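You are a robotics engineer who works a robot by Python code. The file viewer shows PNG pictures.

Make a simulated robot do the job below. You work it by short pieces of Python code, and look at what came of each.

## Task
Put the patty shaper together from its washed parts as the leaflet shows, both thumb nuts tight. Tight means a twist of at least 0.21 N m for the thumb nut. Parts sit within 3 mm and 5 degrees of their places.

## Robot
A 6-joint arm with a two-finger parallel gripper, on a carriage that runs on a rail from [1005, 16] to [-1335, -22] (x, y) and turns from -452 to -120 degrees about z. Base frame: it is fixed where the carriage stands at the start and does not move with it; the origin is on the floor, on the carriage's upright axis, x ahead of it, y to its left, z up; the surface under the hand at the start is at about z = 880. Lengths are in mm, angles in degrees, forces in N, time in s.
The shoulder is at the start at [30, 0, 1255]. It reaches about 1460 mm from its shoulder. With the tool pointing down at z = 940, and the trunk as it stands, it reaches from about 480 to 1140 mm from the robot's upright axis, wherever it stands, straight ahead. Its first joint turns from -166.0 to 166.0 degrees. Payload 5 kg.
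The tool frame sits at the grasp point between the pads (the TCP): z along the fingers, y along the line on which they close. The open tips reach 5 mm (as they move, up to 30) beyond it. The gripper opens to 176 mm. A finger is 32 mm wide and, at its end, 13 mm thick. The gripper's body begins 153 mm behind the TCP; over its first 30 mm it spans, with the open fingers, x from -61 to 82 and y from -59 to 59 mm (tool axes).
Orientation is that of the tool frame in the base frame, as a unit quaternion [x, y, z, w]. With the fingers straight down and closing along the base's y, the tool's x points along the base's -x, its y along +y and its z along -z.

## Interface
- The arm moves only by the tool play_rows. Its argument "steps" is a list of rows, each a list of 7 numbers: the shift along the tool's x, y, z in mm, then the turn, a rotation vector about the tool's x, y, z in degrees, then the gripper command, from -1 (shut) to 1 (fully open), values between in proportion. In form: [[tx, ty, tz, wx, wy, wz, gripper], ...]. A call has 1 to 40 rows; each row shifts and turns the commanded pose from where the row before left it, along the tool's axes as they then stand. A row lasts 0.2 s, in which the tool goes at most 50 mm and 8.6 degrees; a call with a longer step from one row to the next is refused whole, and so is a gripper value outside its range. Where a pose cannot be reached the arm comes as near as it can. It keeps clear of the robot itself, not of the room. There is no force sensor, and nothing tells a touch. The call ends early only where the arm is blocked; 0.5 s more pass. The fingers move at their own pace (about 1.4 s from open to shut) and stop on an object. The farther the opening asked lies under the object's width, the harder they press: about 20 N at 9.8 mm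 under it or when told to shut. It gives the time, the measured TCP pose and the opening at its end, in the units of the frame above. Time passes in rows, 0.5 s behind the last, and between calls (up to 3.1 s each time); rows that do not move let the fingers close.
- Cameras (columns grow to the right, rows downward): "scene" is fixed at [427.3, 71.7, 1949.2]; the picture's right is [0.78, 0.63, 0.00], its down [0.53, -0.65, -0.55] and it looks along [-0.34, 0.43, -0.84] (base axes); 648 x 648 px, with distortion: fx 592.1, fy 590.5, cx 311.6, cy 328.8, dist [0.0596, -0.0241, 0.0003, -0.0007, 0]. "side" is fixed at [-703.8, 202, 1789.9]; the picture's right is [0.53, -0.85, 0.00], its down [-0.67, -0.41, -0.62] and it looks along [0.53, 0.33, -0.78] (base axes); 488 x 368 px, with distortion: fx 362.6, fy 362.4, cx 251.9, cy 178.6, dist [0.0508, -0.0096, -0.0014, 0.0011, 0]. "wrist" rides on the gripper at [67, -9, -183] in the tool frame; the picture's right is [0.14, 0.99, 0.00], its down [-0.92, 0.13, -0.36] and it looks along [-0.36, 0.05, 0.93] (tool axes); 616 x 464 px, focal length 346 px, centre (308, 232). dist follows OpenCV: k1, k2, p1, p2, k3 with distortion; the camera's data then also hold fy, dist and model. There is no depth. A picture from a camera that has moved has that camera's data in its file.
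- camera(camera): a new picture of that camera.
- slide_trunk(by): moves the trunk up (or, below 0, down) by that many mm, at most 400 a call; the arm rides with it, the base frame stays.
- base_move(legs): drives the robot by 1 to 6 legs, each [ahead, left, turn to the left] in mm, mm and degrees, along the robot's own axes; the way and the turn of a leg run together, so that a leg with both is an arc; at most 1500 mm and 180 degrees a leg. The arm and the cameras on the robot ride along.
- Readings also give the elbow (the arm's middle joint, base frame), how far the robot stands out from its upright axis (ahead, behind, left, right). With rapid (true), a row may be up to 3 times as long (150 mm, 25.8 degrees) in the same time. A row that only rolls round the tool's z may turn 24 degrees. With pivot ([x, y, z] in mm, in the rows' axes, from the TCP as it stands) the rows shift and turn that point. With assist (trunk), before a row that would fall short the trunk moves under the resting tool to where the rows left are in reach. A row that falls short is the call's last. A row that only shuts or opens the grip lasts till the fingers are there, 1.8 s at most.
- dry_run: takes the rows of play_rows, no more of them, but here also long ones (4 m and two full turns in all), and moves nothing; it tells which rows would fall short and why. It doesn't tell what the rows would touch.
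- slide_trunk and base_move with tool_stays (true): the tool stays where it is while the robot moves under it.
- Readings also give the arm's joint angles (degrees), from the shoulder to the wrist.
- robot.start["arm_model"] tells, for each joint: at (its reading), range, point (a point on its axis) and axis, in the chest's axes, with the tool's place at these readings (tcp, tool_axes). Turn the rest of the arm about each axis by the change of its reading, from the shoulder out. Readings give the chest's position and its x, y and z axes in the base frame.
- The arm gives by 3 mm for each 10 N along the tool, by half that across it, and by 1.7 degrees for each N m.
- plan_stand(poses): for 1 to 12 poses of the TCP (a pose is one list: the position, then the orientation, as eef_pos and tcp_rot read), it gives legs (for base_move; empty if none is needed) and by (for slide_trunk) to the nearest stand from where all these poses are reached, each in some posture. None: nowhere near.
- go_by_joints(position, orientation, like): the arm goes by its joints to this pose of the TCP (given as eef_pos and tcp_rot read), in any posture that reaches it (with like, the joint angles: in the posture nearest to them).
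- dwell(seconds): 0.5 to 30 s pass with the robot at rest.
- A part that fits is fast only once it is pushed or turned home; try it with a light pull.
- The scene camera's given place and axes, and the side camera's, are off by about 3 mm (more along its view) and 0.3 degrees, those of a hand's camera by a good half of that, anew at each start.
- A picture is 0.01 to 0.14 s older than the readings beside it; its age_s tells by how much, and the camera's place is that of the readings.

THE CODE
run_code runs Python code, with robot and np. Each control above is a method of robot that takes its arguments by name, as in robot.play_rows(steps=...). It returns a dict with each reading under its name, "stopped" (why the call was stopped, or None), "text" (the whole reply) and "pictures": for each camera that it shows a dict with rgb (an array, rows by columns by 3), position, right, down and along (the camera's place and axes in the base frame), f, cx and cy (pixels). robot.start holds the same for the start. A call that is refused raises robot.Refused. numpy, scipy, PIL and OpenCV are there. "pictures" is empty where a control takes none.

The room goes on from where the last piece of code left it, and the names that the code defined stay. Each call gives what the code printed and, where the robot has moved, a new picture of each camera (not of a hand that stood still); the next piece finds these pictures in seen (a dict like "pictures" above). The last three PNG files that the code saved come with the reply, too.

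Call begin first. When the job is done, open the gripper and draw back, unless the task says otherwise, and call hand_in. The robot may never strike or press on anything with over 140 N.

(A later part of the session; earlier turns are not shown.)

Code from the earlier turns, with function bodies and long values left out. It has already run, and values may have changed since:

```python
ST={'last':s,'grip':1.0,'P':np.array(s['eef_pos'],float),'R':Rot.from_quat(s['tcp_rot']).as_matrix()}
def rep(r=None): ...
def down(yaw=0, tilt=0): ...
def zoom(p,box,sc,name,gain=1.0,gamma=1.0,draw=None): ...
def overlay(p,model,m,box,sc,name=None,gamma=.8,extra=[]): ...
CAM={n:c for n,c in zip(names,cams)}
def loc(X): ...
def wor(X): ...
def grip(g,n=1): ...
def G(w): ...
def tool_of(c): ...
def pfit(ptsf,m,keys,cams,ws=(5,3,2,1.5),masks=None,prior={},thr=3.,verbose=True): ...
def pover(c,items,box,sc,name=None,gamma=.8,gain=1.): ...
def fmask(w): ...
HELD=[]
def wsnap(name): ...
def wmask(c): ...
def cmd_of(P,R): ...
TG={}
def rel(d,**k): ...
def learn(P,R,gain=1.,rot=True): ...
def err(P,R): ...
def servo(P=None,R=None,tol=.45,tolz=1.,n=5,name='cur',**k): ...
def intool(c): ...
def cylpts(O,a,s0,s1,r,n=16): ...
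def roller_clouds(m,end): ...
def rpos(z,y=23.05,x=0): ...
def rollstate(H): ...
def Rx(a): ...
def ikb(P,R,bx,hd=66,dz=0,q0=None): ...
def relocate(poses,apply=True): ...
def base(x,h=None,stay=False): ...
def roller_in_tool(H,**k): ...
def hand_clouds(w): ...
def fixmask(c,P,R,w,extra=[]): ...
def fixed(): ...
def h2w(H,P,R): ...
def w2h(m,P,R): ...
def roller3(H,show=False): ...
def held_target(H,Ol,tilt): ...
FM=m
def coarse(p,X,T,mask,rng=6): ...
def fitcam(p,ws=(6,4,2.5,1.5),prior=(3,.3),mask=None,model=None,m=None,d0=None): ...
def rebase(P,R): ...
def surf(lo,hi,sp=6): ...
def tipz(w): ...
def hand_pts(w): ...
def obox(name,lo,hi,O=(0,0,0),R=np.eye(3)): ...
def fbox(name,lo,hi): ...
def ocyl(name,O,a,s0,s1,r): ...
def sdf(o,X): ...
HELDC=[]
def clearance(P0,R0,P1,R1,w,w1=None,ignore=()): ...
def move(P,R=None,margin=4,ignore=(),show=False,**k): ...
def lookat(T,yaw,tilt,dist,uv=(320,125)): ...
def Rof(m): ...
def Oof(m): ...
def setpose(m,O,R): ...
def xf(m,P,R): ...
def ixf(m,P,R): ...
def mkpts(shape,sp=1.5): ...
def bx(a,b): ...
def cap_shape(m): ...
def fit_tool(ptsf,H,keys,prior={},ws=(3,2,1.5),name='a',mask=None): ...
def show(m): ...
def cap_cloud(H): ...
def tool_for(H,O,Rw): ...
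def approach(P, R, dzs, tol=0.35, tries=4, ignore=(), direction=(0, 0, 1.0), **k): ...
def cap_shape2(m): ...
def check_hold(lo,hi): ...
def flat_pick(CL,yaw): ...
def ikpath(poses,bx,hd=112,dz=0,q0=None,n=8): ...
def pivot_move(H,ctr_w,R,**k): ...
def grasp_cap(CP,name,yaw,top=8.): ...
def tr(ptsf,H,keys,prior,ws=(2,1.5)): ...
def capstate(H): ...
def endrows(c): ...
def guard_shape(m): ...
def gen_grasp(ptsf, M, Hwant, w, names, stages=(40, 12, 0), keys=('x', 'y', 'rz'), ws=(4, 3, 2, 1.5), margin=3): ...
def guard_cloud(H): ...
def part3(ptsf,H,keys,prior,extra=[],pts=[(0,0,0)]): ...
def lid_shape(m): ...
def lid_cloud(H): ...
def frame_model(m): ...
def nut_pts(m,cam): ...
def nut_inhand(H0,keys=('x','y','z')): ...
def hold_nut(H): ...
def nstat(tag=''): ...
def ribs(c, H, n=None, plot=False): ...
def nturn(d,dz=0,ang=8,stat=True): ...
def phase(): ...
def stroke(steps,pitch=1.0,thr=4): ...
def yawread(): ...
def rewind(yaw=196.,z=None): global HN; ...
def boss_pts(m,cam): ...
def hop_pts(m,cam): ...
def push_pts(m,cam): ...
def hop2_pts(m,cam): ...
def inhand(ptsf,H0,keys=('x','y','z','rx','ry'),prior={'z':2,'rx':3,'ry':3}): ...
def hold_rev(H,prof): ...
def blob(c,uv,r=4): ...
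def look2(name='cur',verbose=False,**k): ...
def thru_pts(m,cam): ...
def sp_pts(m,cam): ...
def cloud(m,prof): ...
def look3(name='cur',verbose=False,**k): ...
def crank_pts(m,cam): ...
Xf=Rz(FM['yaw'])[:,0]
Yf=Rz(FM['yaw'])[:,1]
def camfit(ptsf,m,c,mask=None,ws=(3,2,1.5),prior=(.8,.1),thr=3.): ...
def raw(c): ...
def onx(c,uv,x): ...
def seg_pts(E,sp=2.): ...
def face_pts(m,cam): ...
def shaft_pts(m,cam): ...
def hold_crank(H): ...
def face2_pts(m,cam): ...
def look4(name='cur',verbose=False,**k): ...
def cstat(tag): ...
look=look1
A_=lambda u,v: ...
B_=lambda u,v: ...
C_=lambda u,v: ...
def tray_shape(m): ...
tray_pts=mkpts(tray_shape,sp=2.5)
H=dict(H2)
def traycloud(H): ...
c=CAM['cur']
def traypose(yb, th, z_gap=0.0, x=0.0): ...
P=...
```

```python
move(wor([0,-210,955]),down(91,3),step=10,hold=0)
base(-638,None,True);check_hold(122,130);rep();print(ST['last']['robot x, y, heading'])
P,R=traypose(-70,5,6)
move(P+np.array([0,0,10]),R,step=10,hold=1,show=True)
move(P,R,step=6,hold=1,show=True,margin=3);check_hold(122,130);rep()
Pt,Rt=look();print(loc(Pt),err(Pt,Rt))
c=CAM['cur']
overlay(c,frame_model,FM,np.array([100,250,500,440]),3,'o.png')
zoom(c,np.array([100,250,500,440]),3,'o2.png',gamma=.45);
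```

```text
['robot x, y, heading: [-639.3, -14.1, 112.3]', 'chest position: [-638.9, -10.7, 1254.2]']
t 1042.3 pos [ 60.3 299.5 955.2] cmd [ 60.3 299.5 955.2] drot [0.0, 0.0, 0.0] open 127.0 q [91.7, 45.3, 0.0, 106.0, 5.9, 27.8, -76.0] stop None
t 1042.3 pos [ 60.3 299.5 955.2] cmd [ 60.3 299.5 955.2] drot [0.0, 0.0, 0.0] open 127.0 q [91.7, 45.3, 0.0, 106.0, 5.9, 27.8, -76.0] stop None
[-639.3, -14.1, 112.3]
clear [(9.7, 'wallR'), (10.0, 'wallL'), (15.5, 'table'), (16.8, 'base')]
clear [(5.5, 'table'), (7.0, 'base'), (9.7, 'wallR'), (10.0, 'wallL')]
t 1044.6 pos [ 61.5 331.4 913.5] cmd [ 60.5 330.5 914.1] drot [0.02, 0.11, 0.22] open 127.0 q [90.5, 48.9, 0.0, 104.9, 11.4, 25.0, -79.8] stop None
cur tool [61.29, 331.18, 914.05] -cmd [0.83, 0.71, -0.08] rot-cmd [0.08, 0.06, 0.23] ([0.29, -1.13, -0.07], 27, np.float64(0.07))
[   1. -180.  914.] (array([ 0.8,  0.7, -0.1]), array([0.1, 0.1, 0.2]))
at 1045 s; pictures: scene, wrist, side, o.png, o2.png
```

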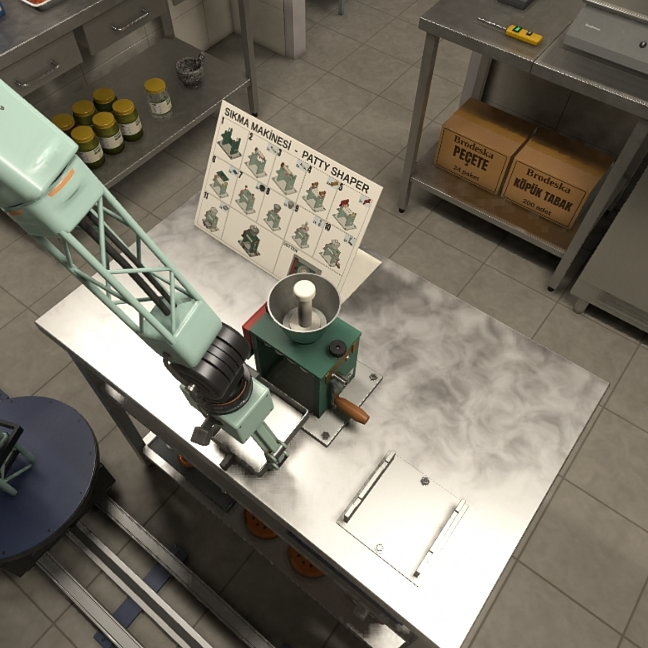

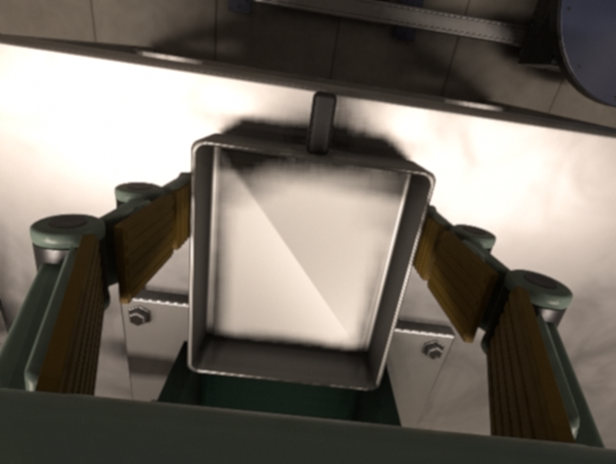

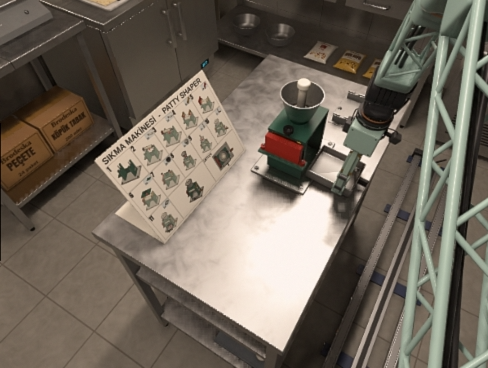

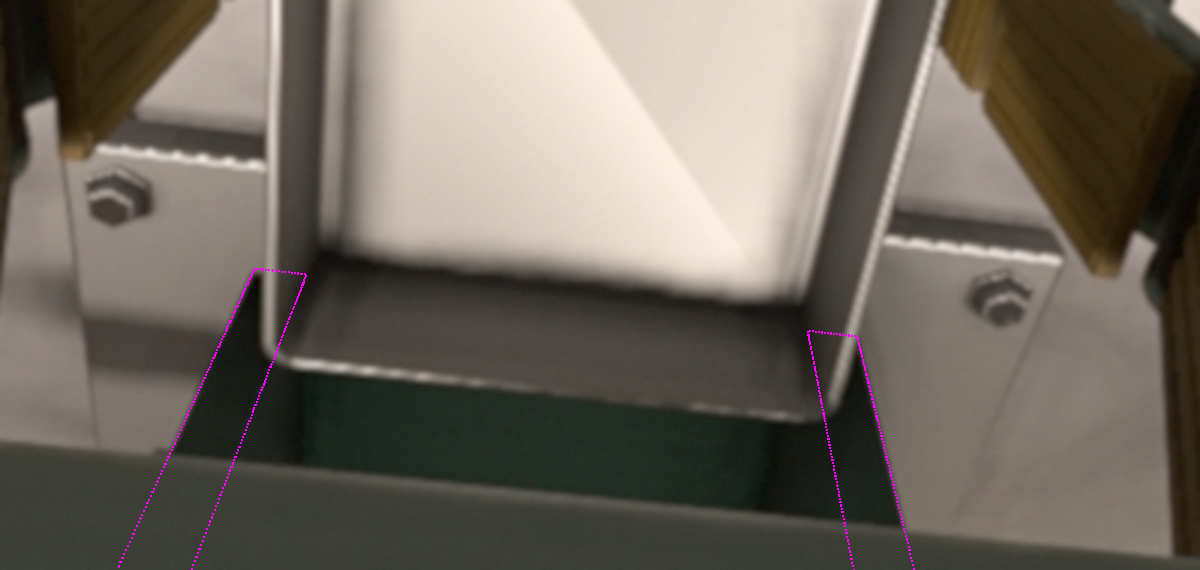

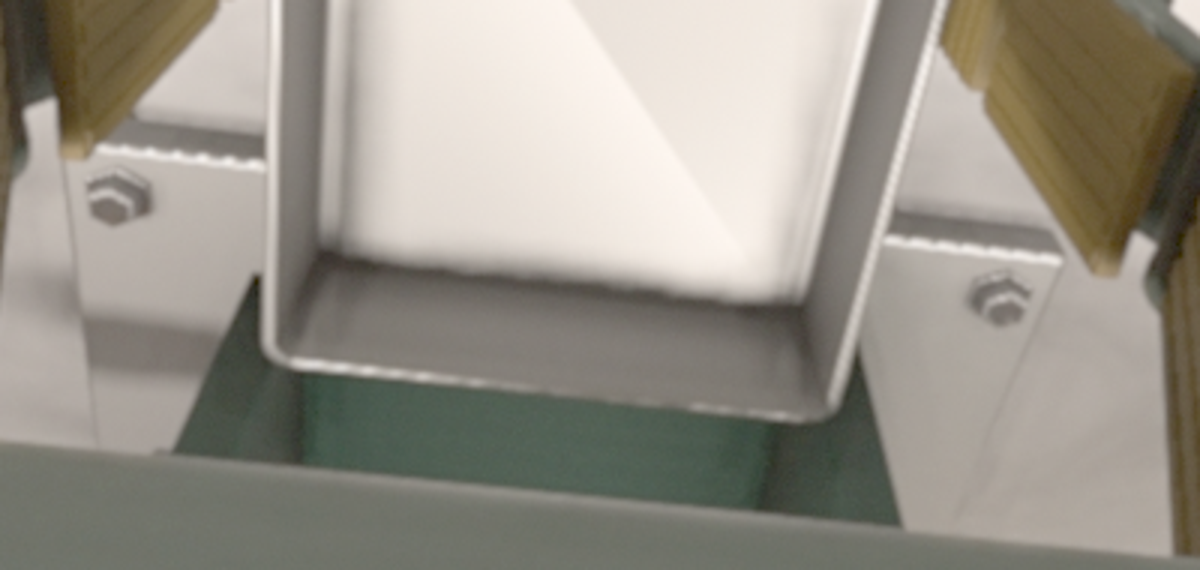

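```python
def trayerr(Pt,Rt):
    m=xf(H,Pt,Rt);O=Oof(m);Rw=Rof(m)
    b=loc(O+Rw@np.array([75.3,0,-32]));f=loc(O+Rw@np.array([-75.3,0,-32]))
    print('  tray back',np.round(b,1),'front',np.round(f,1),'roll',round(float(np.degrees(np.arcsin(Rw[2,1]))),2))
learn(Pt,Rt,.8)
P,R=traypose(-63,5.5,5);move(P,R,step=4,hold=1,margin=2);Pt,Rt=look();trayerr(Pt,Rt)
learn(Pt,Rt,.6)
P,R=traypose(-55,6,4);move(P,R,step=3,hold=1,margin=2,ignore=['wall']);Pt,Rt=look();trayerr(Pt,Rt);rep()
c=CAM['cur']
pover(c,[(tray_pts,xf(H,Pt,Rt))],np.array([130,70,500,420]),3,'o.png',gamma=.5);
```

```text
cur tool [60.27, 336.9, 912.17] -cmd [0.62, 0.12, -0.94] rot-cmd [0.13, 0.09, -0.08] ([0.23, -1.47, -0.09], 29, np.float64(0.09))
  tray back [  0.4 -63.4 898.1] front [  -0.  -213.3  883.4] roll 0.19
cur tool [60.28, 345.0, 911.78] -cmd [0.74, 0.08, -1.0] rot-cmd [0.09, 0.07, 0.22] ([-0.08, -0.68, -0.04], 31, np.float64(0.06))
  tray back [ -0.3 -55.2 898.5] front [   0.5 -205.   882.7] roll 0.14
t 1046.3 pos [ 59.7 345.2 913.4] cmd [ 59.5 344.9 912.8] drot [0.1, 0.01, 0.32] open 127.0 q [89.8, 49.1, 0.0, 104.6, 13.6, 24.7, -81.2] stop None
at 1046 s; pictures: scene, wrist, side, o.png
```

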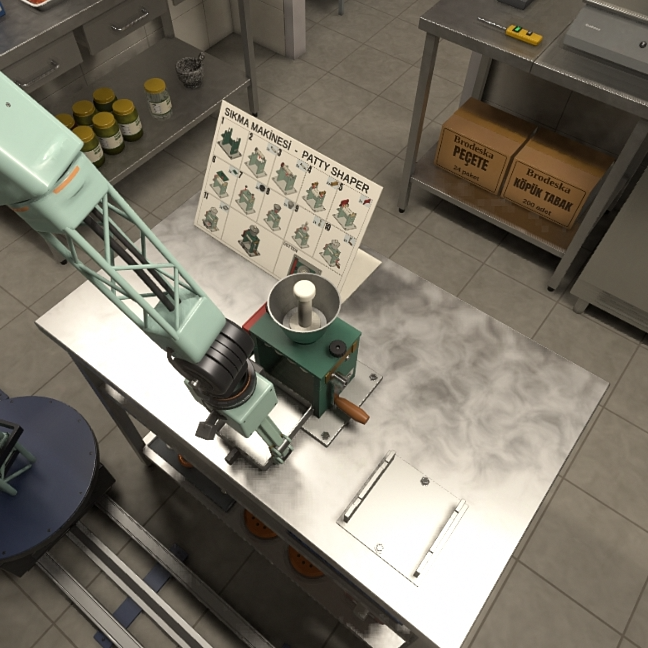

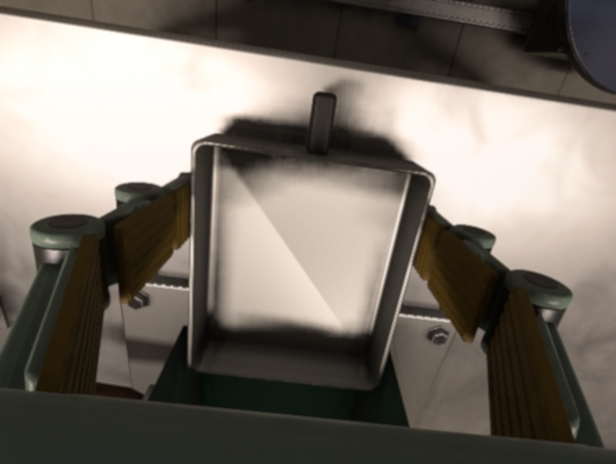

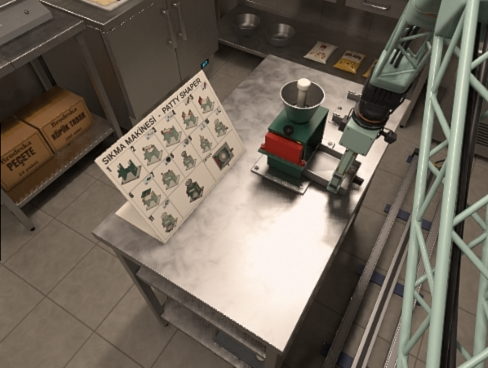

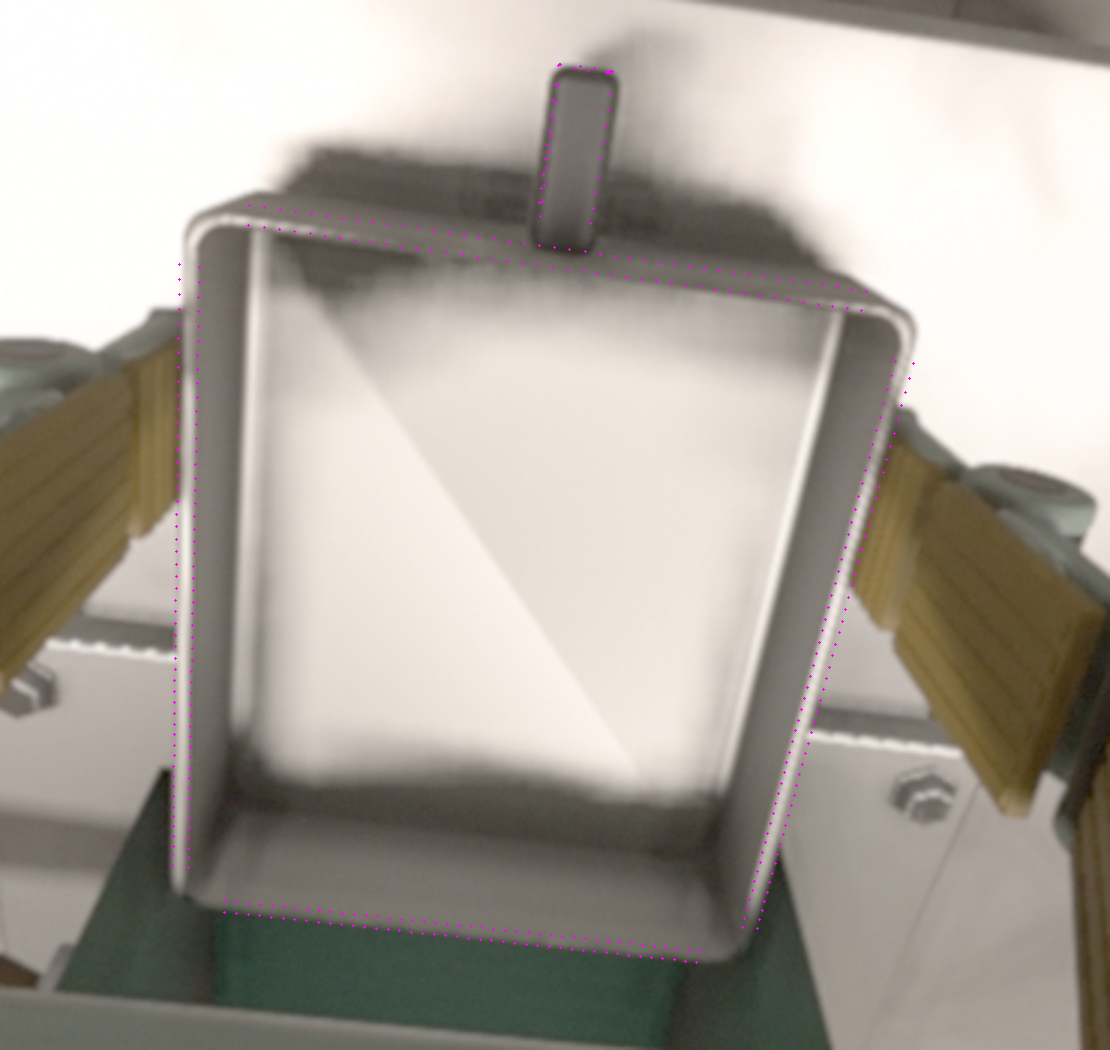

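```python
P,R=traypose(-47,6.3,3.5);move(P,R,step=3,hold=1,margin=1.5,ignore=['wall']);Pt,Rt=look();trayerr(Pt,Rt)
learn(Pt,Rt,.5)
P,R=traypose(-39,6.6,3);move(P,R,step=3,hold=1,margin=1.5,ignore=['wall']);Pt,Rt=look();trayerr(Pt,Rt);rep()
c=CAM['cur']
pover(c,[(tray_pts,xf(H,Pt,Rt))],np.array([130,70,500,420]),3,'o.png',gamma=.5);
```

```text
cur tool [59.12, 352.92, 913.0] -cmd [-0.26, 0.06, 0.21] rot-cmd [-0.13, 0.06, 0.24] ([-0.1, -1.26, -0.08], 34, np.float64(0.06))
  tray back [ -1.4 -47.3 899.8] front [  -0.5 -197.   883.9] roll 0.13
cur tool [59.21, 361.01, 912.42] -cmd [-0.47, 0.1, -0.06] rot-cmd [0.21, -0.13, 0.15] ([0.8, -1.11, -0.08], 38, np.float64(0.06))
  tray back [ -0.7 -39.  900.7] front [  -0.4 -188.5  882.8] roll -0.06
t 1048.5 pos [ 57.8 361.2 913.2] cmd [ 59.7 360.9 912.5] drot [0.2, -0.15, 0.1] open 127.0 q [89.0, 49.3, 0.0, 104.2, 15.3, 24.5, -81.7] stop None
at 1049 s; pictures: scene, wrist, side, o.png
```

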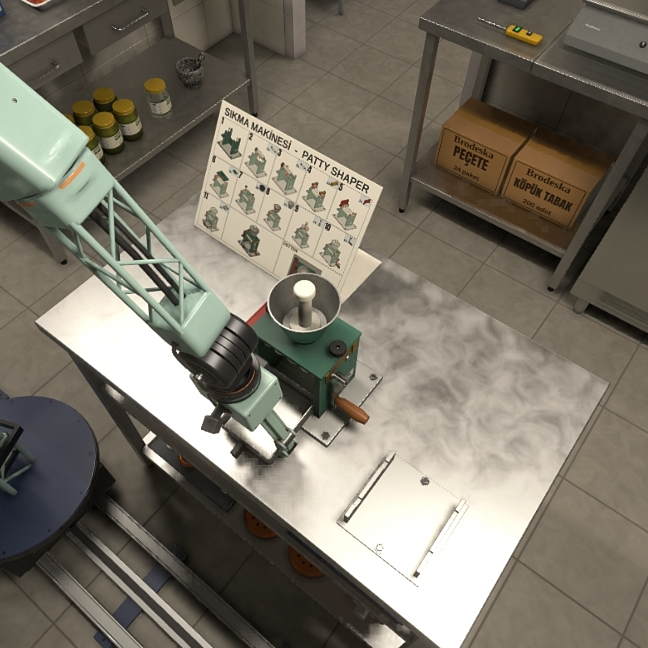

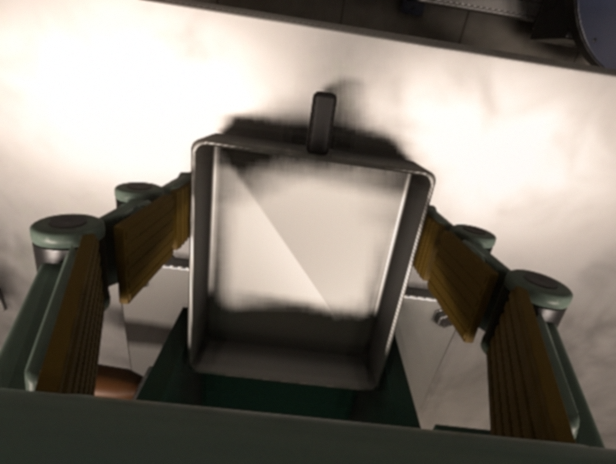

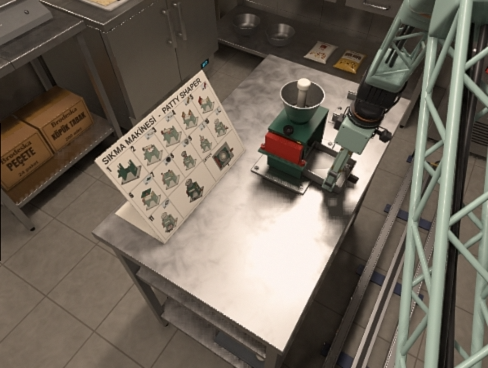

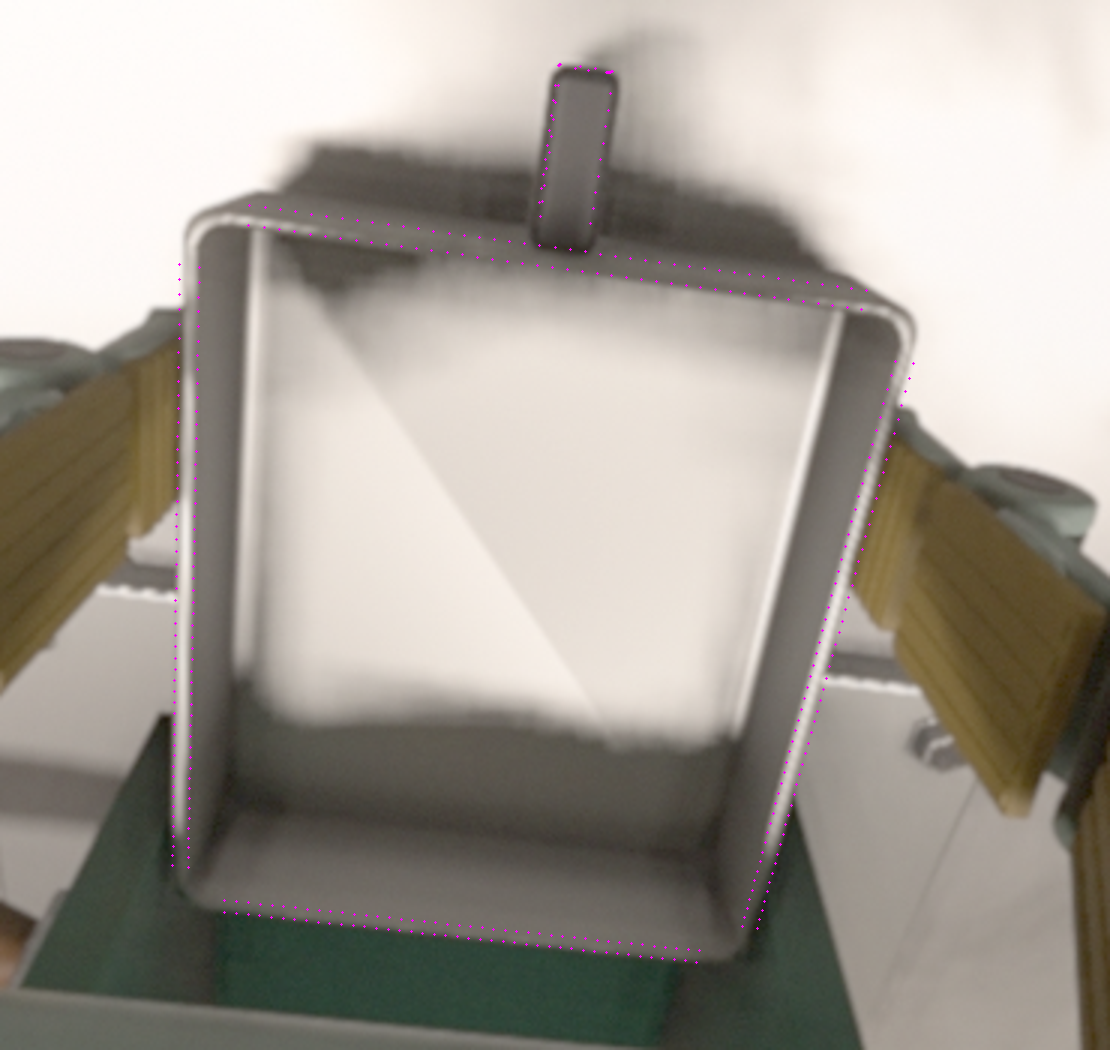

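```python
P,R=traypose(-39,6.6,0.3,0.3);move(P,R,step=2,hold=1,margin=1.5,ignore=['wall','base','table']);Pt,Rt=look();trayerr(Pt,Rt);rep()
MT=xf(H,Pt,Rt)
print(grip(G(131),2),grip(G(148),2))
HELD.clear();HELDC.clear()
c=wsnap('a');Pt,Rt=tool_of(c);rep()
pover(c,[(tray_pts,xf(H,Pt,Rt))],np.array([130,70,500,420]),3,'o.png',gamma=.5);
```

```text
cur tool [59.31, 361.32, 910.92] -cmd [-0.66, 0.41, 1.15] rot-cmd [0.21, -0.23, 0.06] ([0.22, -0.22, -0.02], 40, np.float64(0.07))
  tray back [ -0.5 -38.7 899.2] front [  -0.2 -188.2  881.3] roll -0.17
t 1049.2 pos [ 58.  360.7 912.7] cmd [ 60.  360.9 909.8] drot [0.2, -0.31, 0.09] open 127.0 q [89.0, 49.3, 0.0, 104.2, 15.2, 24.3, -81.5] stop None
130.8 147.5
t 1050.8 pos [ 59.7 360.9 909.3] cmd [ 60.  360.9 909.8] drot [-0.04, 0.09, 0.19] open 147.5 q [88.9, 49.6, 0.0, 103.9, 14.4, 24.7, -80.7] stop None
at 1051 s; pictures: scene, wrist, side, o.png
```

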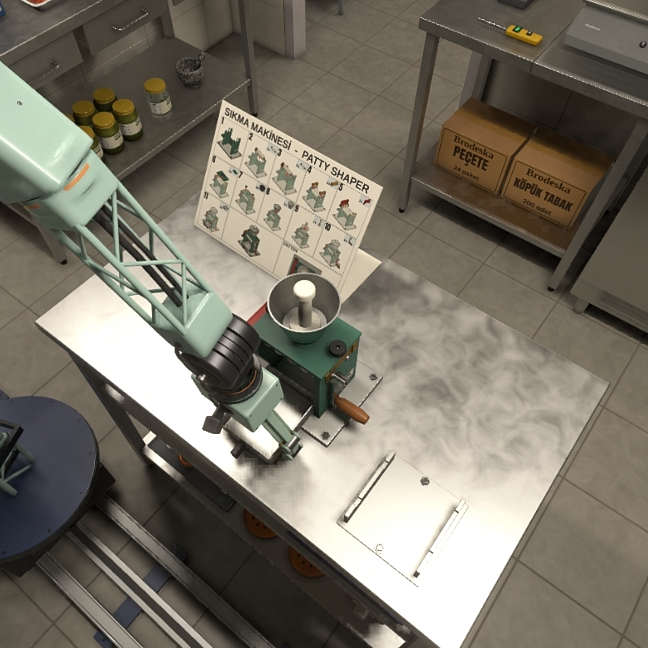

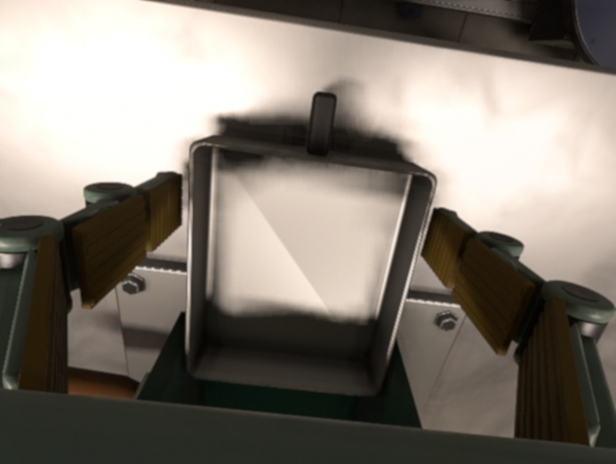

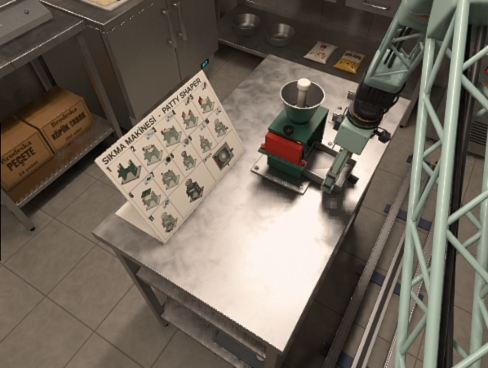

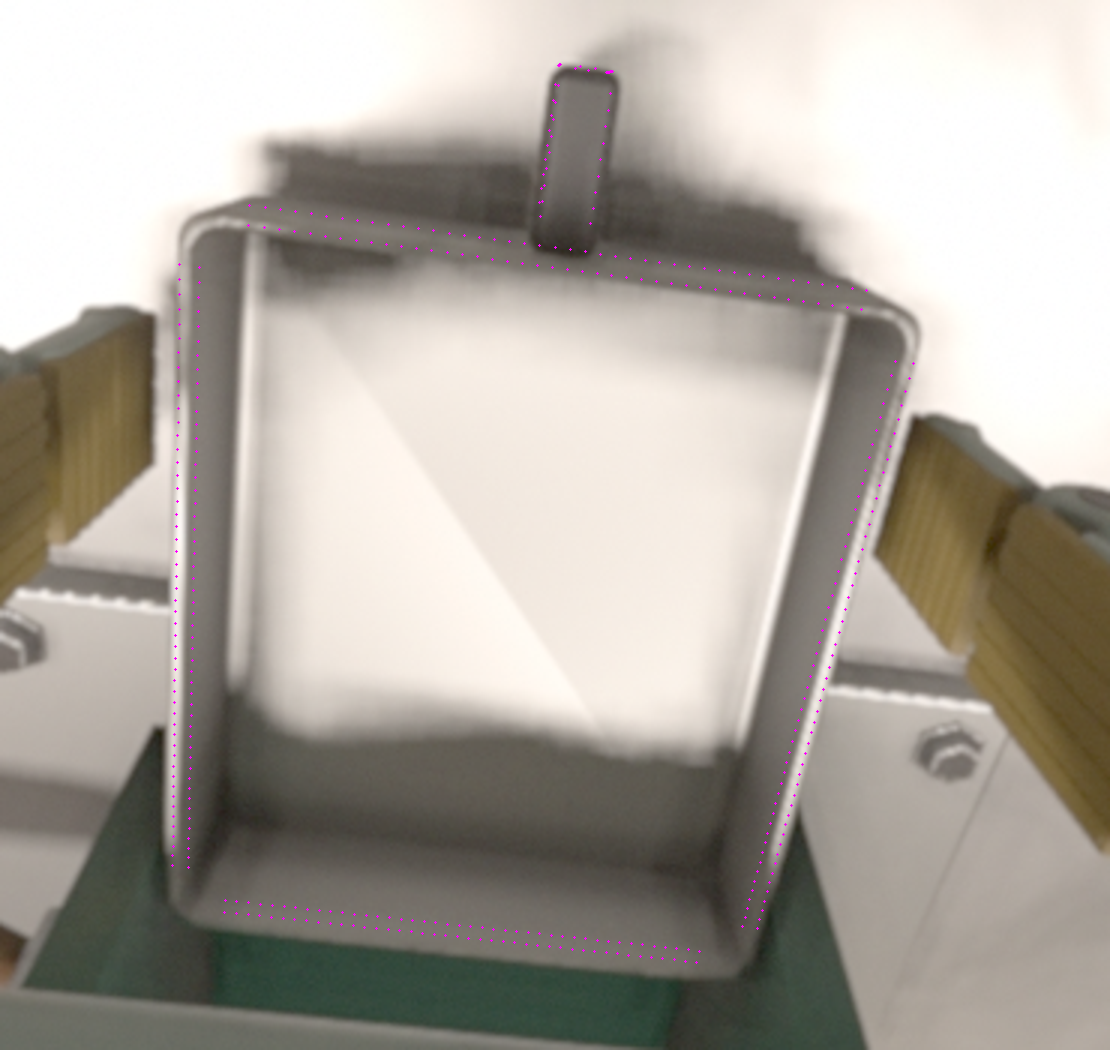

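```python
R=TG['R']
move(TG['P']-R[:,2]*40+Yf*-6,step=10,show=True,ignore=['table','base'])
move(wor([0,-215,985]),down(91,20),step=15,ang=4,show=True)
grip(G(50),3)
move(wor([0,-232,975]),down(91,26),step=15,hold=1,show=True);rep()
Pt,Rt=look();c=CAM['cur']
m=pfit(tray_pts,MT,['x','y','z','rx','ry','rz'],[c],masks=[fmask(c['open'])],ws=(4,2.5,1.5),prior={'z':2,'rx':1,'ry':1})
print(show(m),loc(Oof(m)))
pover(c,[(tray_pts,m)],np.array([130,100,500,420]),3,'o.png',gamma=.5);
```

```text
clear [(11.6, 'hopper'), (20.4, 'hopper2'), (47.2, 'lid'), (48.2, 'boltR-1')]
clear [(21.0, 'hopper'), (43.5, 'hopper2'), (54.1, 'table'), (63.8, 'pusher')]
clear [(60.6, 'table')]
t 1056.4 pos [ 57.9 278.  975.1] cmd [ 61.  279.  975.2] drot [-0.02, -0.15, 0.08] open 49.6 q [102.9, 44.6, 0.0, 111.4, 54.7, 31.9, -130.9] stop None
cur tool [59.16, 281.61, 973.88] -cmd [-1.81, 2.62, -1.31] rot-cmd [-0.11, -0.25, 0.02] ([-0.84, -0.28, -0.01], 25, np.float64(0.43))
{'x': 58.49, 'y': 389.51, 'z': 926.77, 'rx': 0.42, 'ry': -0.26, 'rz': 0.45} n 103 med 0.14
([58.49, 389.51, 926.77], [0.19, -7.11, 91.54]) [  -0.7 -121.6  926.8]
at 1056 s; pictures: scene, wrist, side, o.png
```

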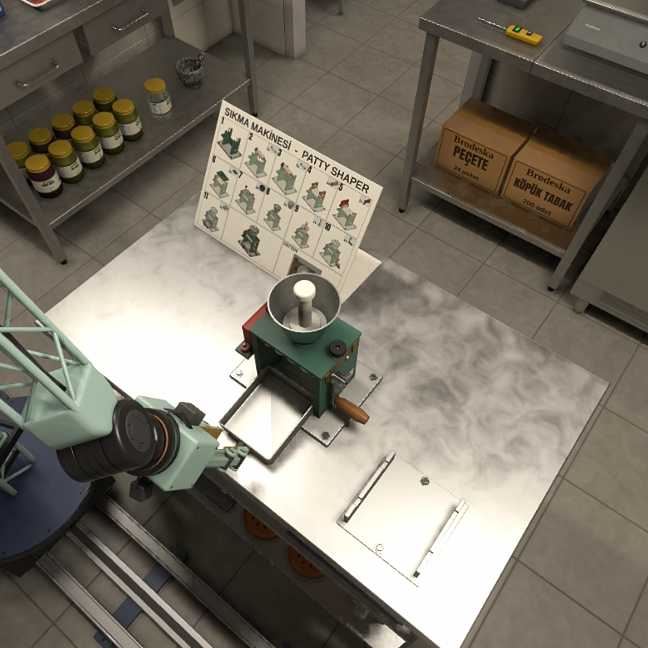

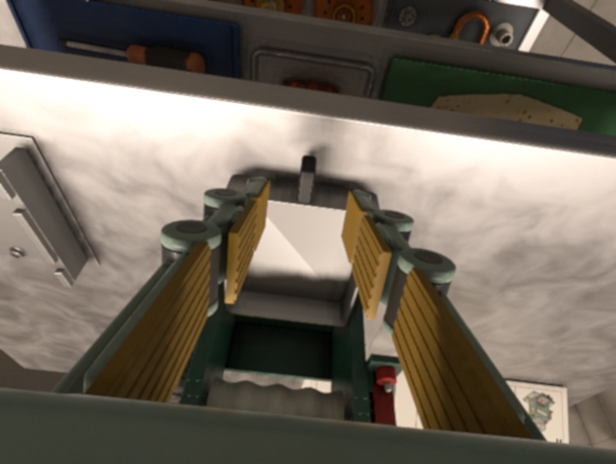

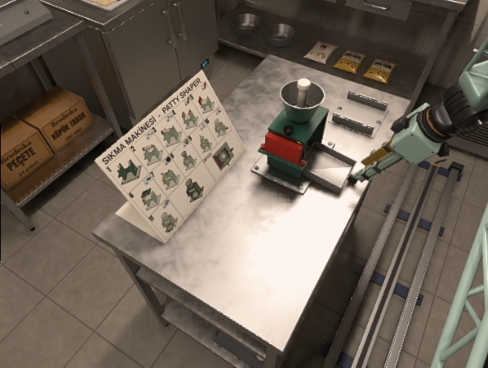

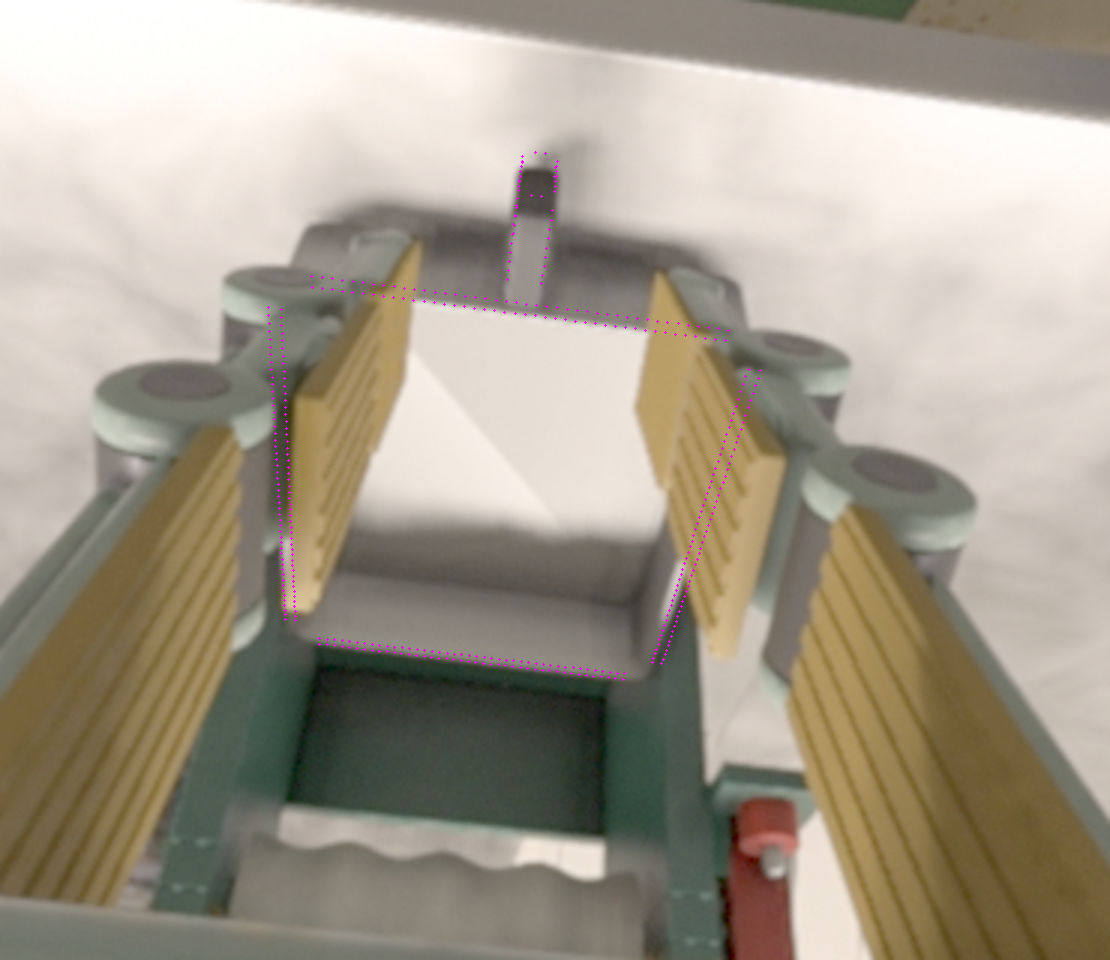

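```python
MT2=dict(MT);MT2['z']+=1.2
print(show(MT2),loc(Oof(MT2)))
def tabgrip(m,tl=20.):
    Rw=Rof(m);O=Oof(m)
    R=Rw@down(0,tl)
    tip=O+Rw@np.array([-93.5,0,-23.5])
    return tip-R[:,2]*29,R
Pg,Rg=tabgrip(MT2);print(loc(Pg),np.round(Rg,3),np.round(down(91,26.8),3))
grip(G(34),2)
move(Pg-Rg[:,2]*32,Rg,step=12,hold=1,show=True);rep()
Pt,Rt=look();print(err(Pt,Rt));c=CAM['cur']
pover(c,[(tray_pts,MT2)],np.array([170,100,470,420]),3,'o.png',gamma=.5);
s,sd=fixed()
pover(s,[(tray_pts,MT2)],np.array([205,360,335,480]),8,'o2.png',gamma=.6);
```

```text
([58.73, 393.85, 923.23], [-0.17, -6.85, 91.08]) [  -0.4 -117.3  923.2]
[  -0.3 -220.4  914.6] [[ 0.  -1.  -0. ]
 [-0.9 -0.   0.5]
 [-0.5 -0.  -0.9]] [[ 0.  -1.  -0. ]
 [-0.9 -0.   0.5]
 [-0.5  0.  -0.9]]
clear [(29.0, 'table')]
t 1058.4 pos [ 58.8 276.5 942.3] cmd [ 60.7 276.1 943.3] drot [0.02, 0.25, 0.08] open 33.5 q [103.5, 47.4, 0.0, 111.3, 59.1, 31.4, -136.3] stop None
cur tool [60.51, 278.99, 942.47] -cmd [-0.14, 2.89, -0.88] rot-cmd [-0.02, 0.12, 0.03] ([0.07, -0.01, 0.0], 16, np.float64(0.26))
(array([-0.3,  2.7, -0.7]), array([-0. ,  0.1, -0.1]))
at 1058 s; pictures: scene, wrist, side, o.png, o2.png
```

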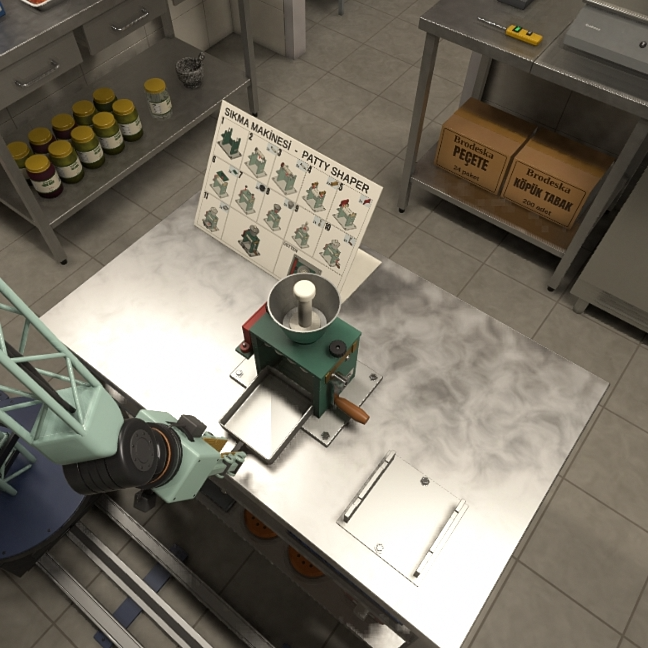

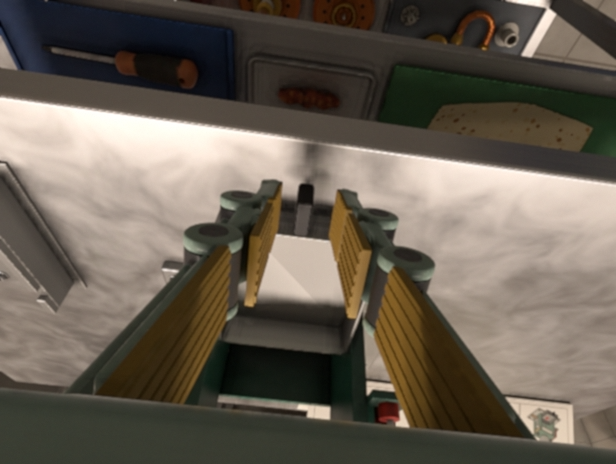

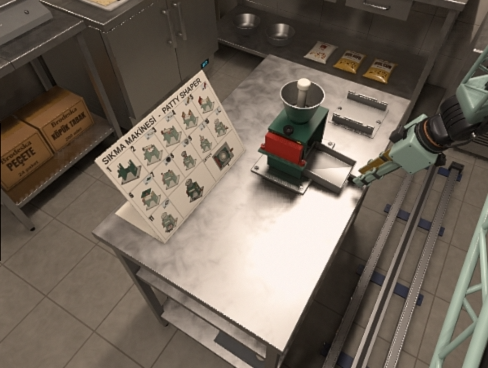

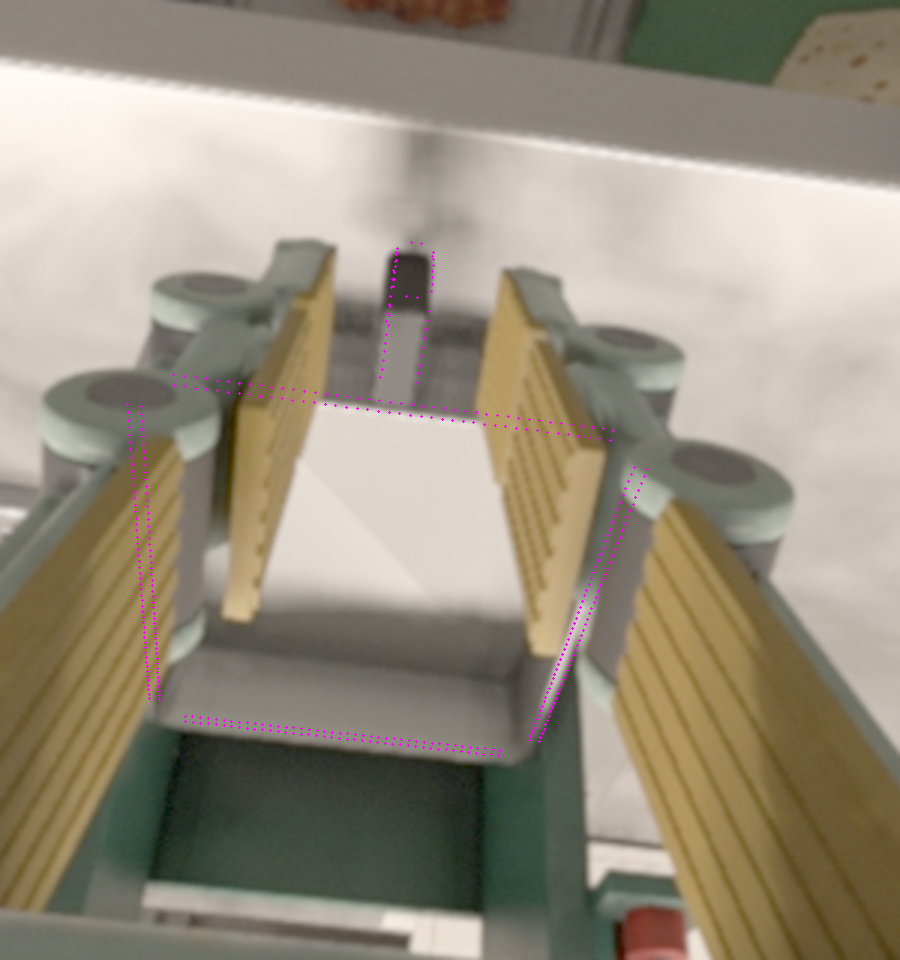

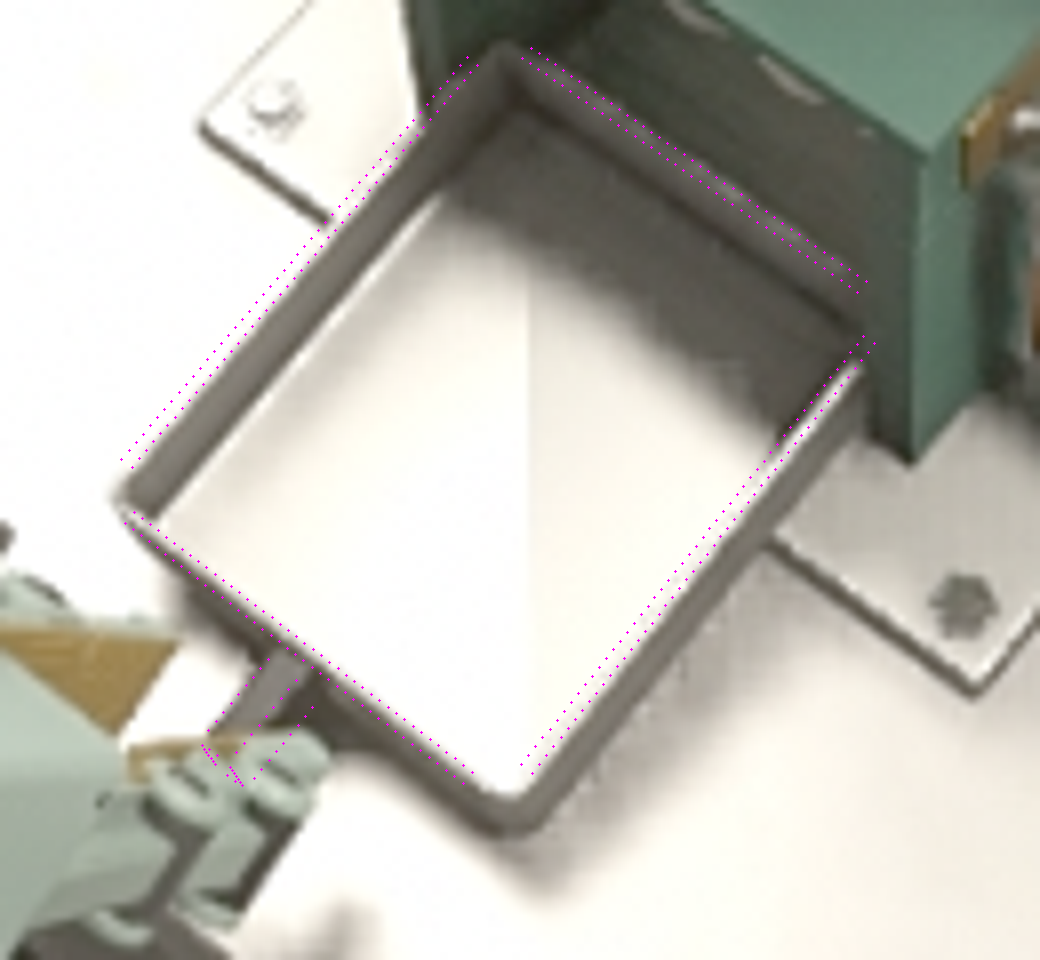

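```python
learn(Pt,Rt,.8)
Pg=Pg+Xf*0.6+np.array([0,0,1.])
move(Pg-Rg[:,2]*10,Rg,step=7,hold=1,show=True,margin=2)
Pt,Rt=look();print(err(Pt,Rt));learn(Pt,Rt,.5)
move(Pg,Rg,step=4,hold=1,show=True,margin=1.5);rep()
Pt,Rt=look();print(err(Pt,Rt));c=CAM['cur']
pover(c,[(tray_pts,MT2)],np.array([200,130,420,400]),4,'o.png',gamma=.5);
s,sd=fixed()
zoom(s,np.array([195,400,295,490]),8,'o2.png',gamma=.6);
```

```text
clear [(10.4, 'table')]
cur tool [61.6, 284.48, 924.76] -cmd [0.22, 0.6, -0.52] rot-cmd [-0.11, 0.27, -0.15] ([0.96, 0.16, 0.01], 9, np.float64(0.35))
(array([ 0.3, -1.8,  0.2]), array([-0.1,  0.2, -0.2]))
clear [(1.4, 'table')]
Traceback (most recent call last):
  File "code189", line 5, in <module>
    move(Pg,Rg,step=4,hold=1,show=True,margin=1.5);rep()
    ~~~~^^^^^^^^^^^^^^^^^^^^^^^^^^^^^^^^^^^^^^^^^^
  File "code39", line 68, in move
    if cl and cl[0][0]<margin: raise RuntimeError('too near: %s'%cl[:4])
                               ^^^^^^^^^^^^^^^^^^^^^^^^^^^^^^^^^^^^^^^^^
RuntimeError: too near: [(1.4, 'table')]
at 1060 s; pictures: scene, wrist, side
```

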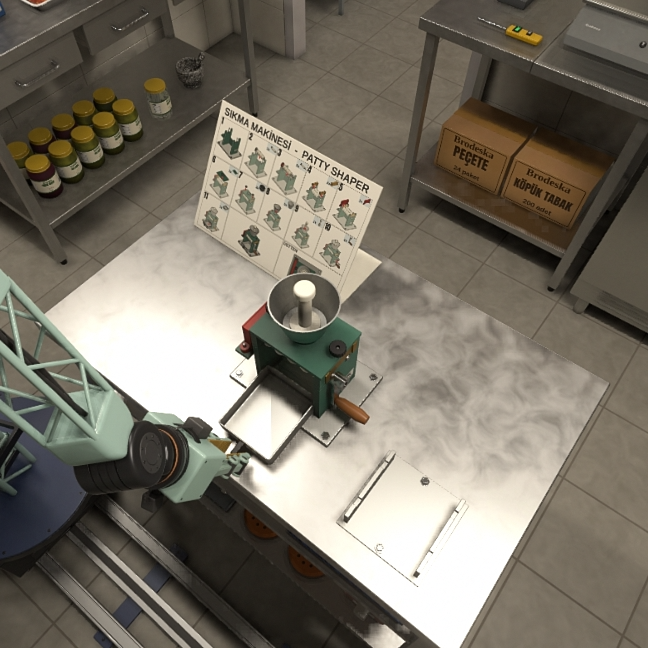

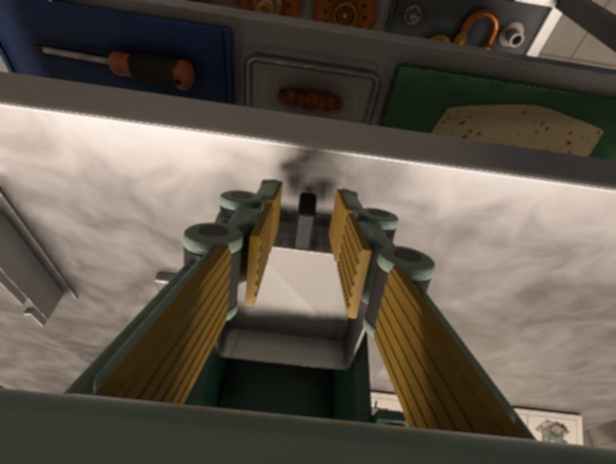

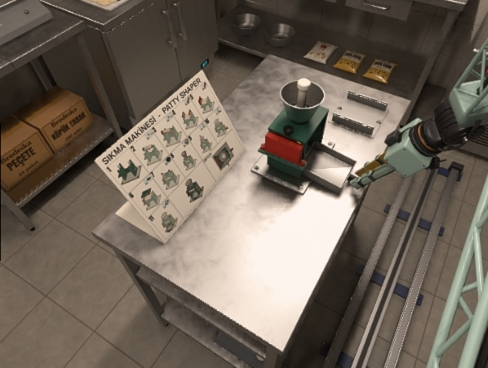

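```python
Pg=Pg+np.array([0,0,2.])
move(Pg,Rg,step=4,hold=1,show=True,margin=1.5);rep()
Pt,Rt=look();print(err(Pt,Rt));c=CAM['cur']
pover(c,[(tray_pts,MT2)],np.array([200,130,420,400]),4,'o.png',gamma=.5);
s,sd=fixed()
zoom(s,np.array([195,400,295,490]),8,'o2.png',gamma=.6);
```

```text
clear [(3.4, 'table')]
t 1060.6 pos [ 59.8 289.6 916.7] cmd [ 61.2 289.3 918.2] drot [0.16, -0.12, -0.14] open 33.5 q [102.6, 49.4, 0.0, 111.2, 63.3, 30.1, -140.1] stop None
cur tool [60.34, 290.5, 918.1] -cmd [-0.84, 1.22, -0.15] rot-cmd [0.16, -0.02, -0.24] ([0.96, 0.16, 0.01], 7, np.float64(0.2))
(array([-0.9, -0.3,  0.5]), array([ 0.2, -0.2, -0.2]))
at 1061 s; pictures: scene, wrist, side, o.png, o2.png
```

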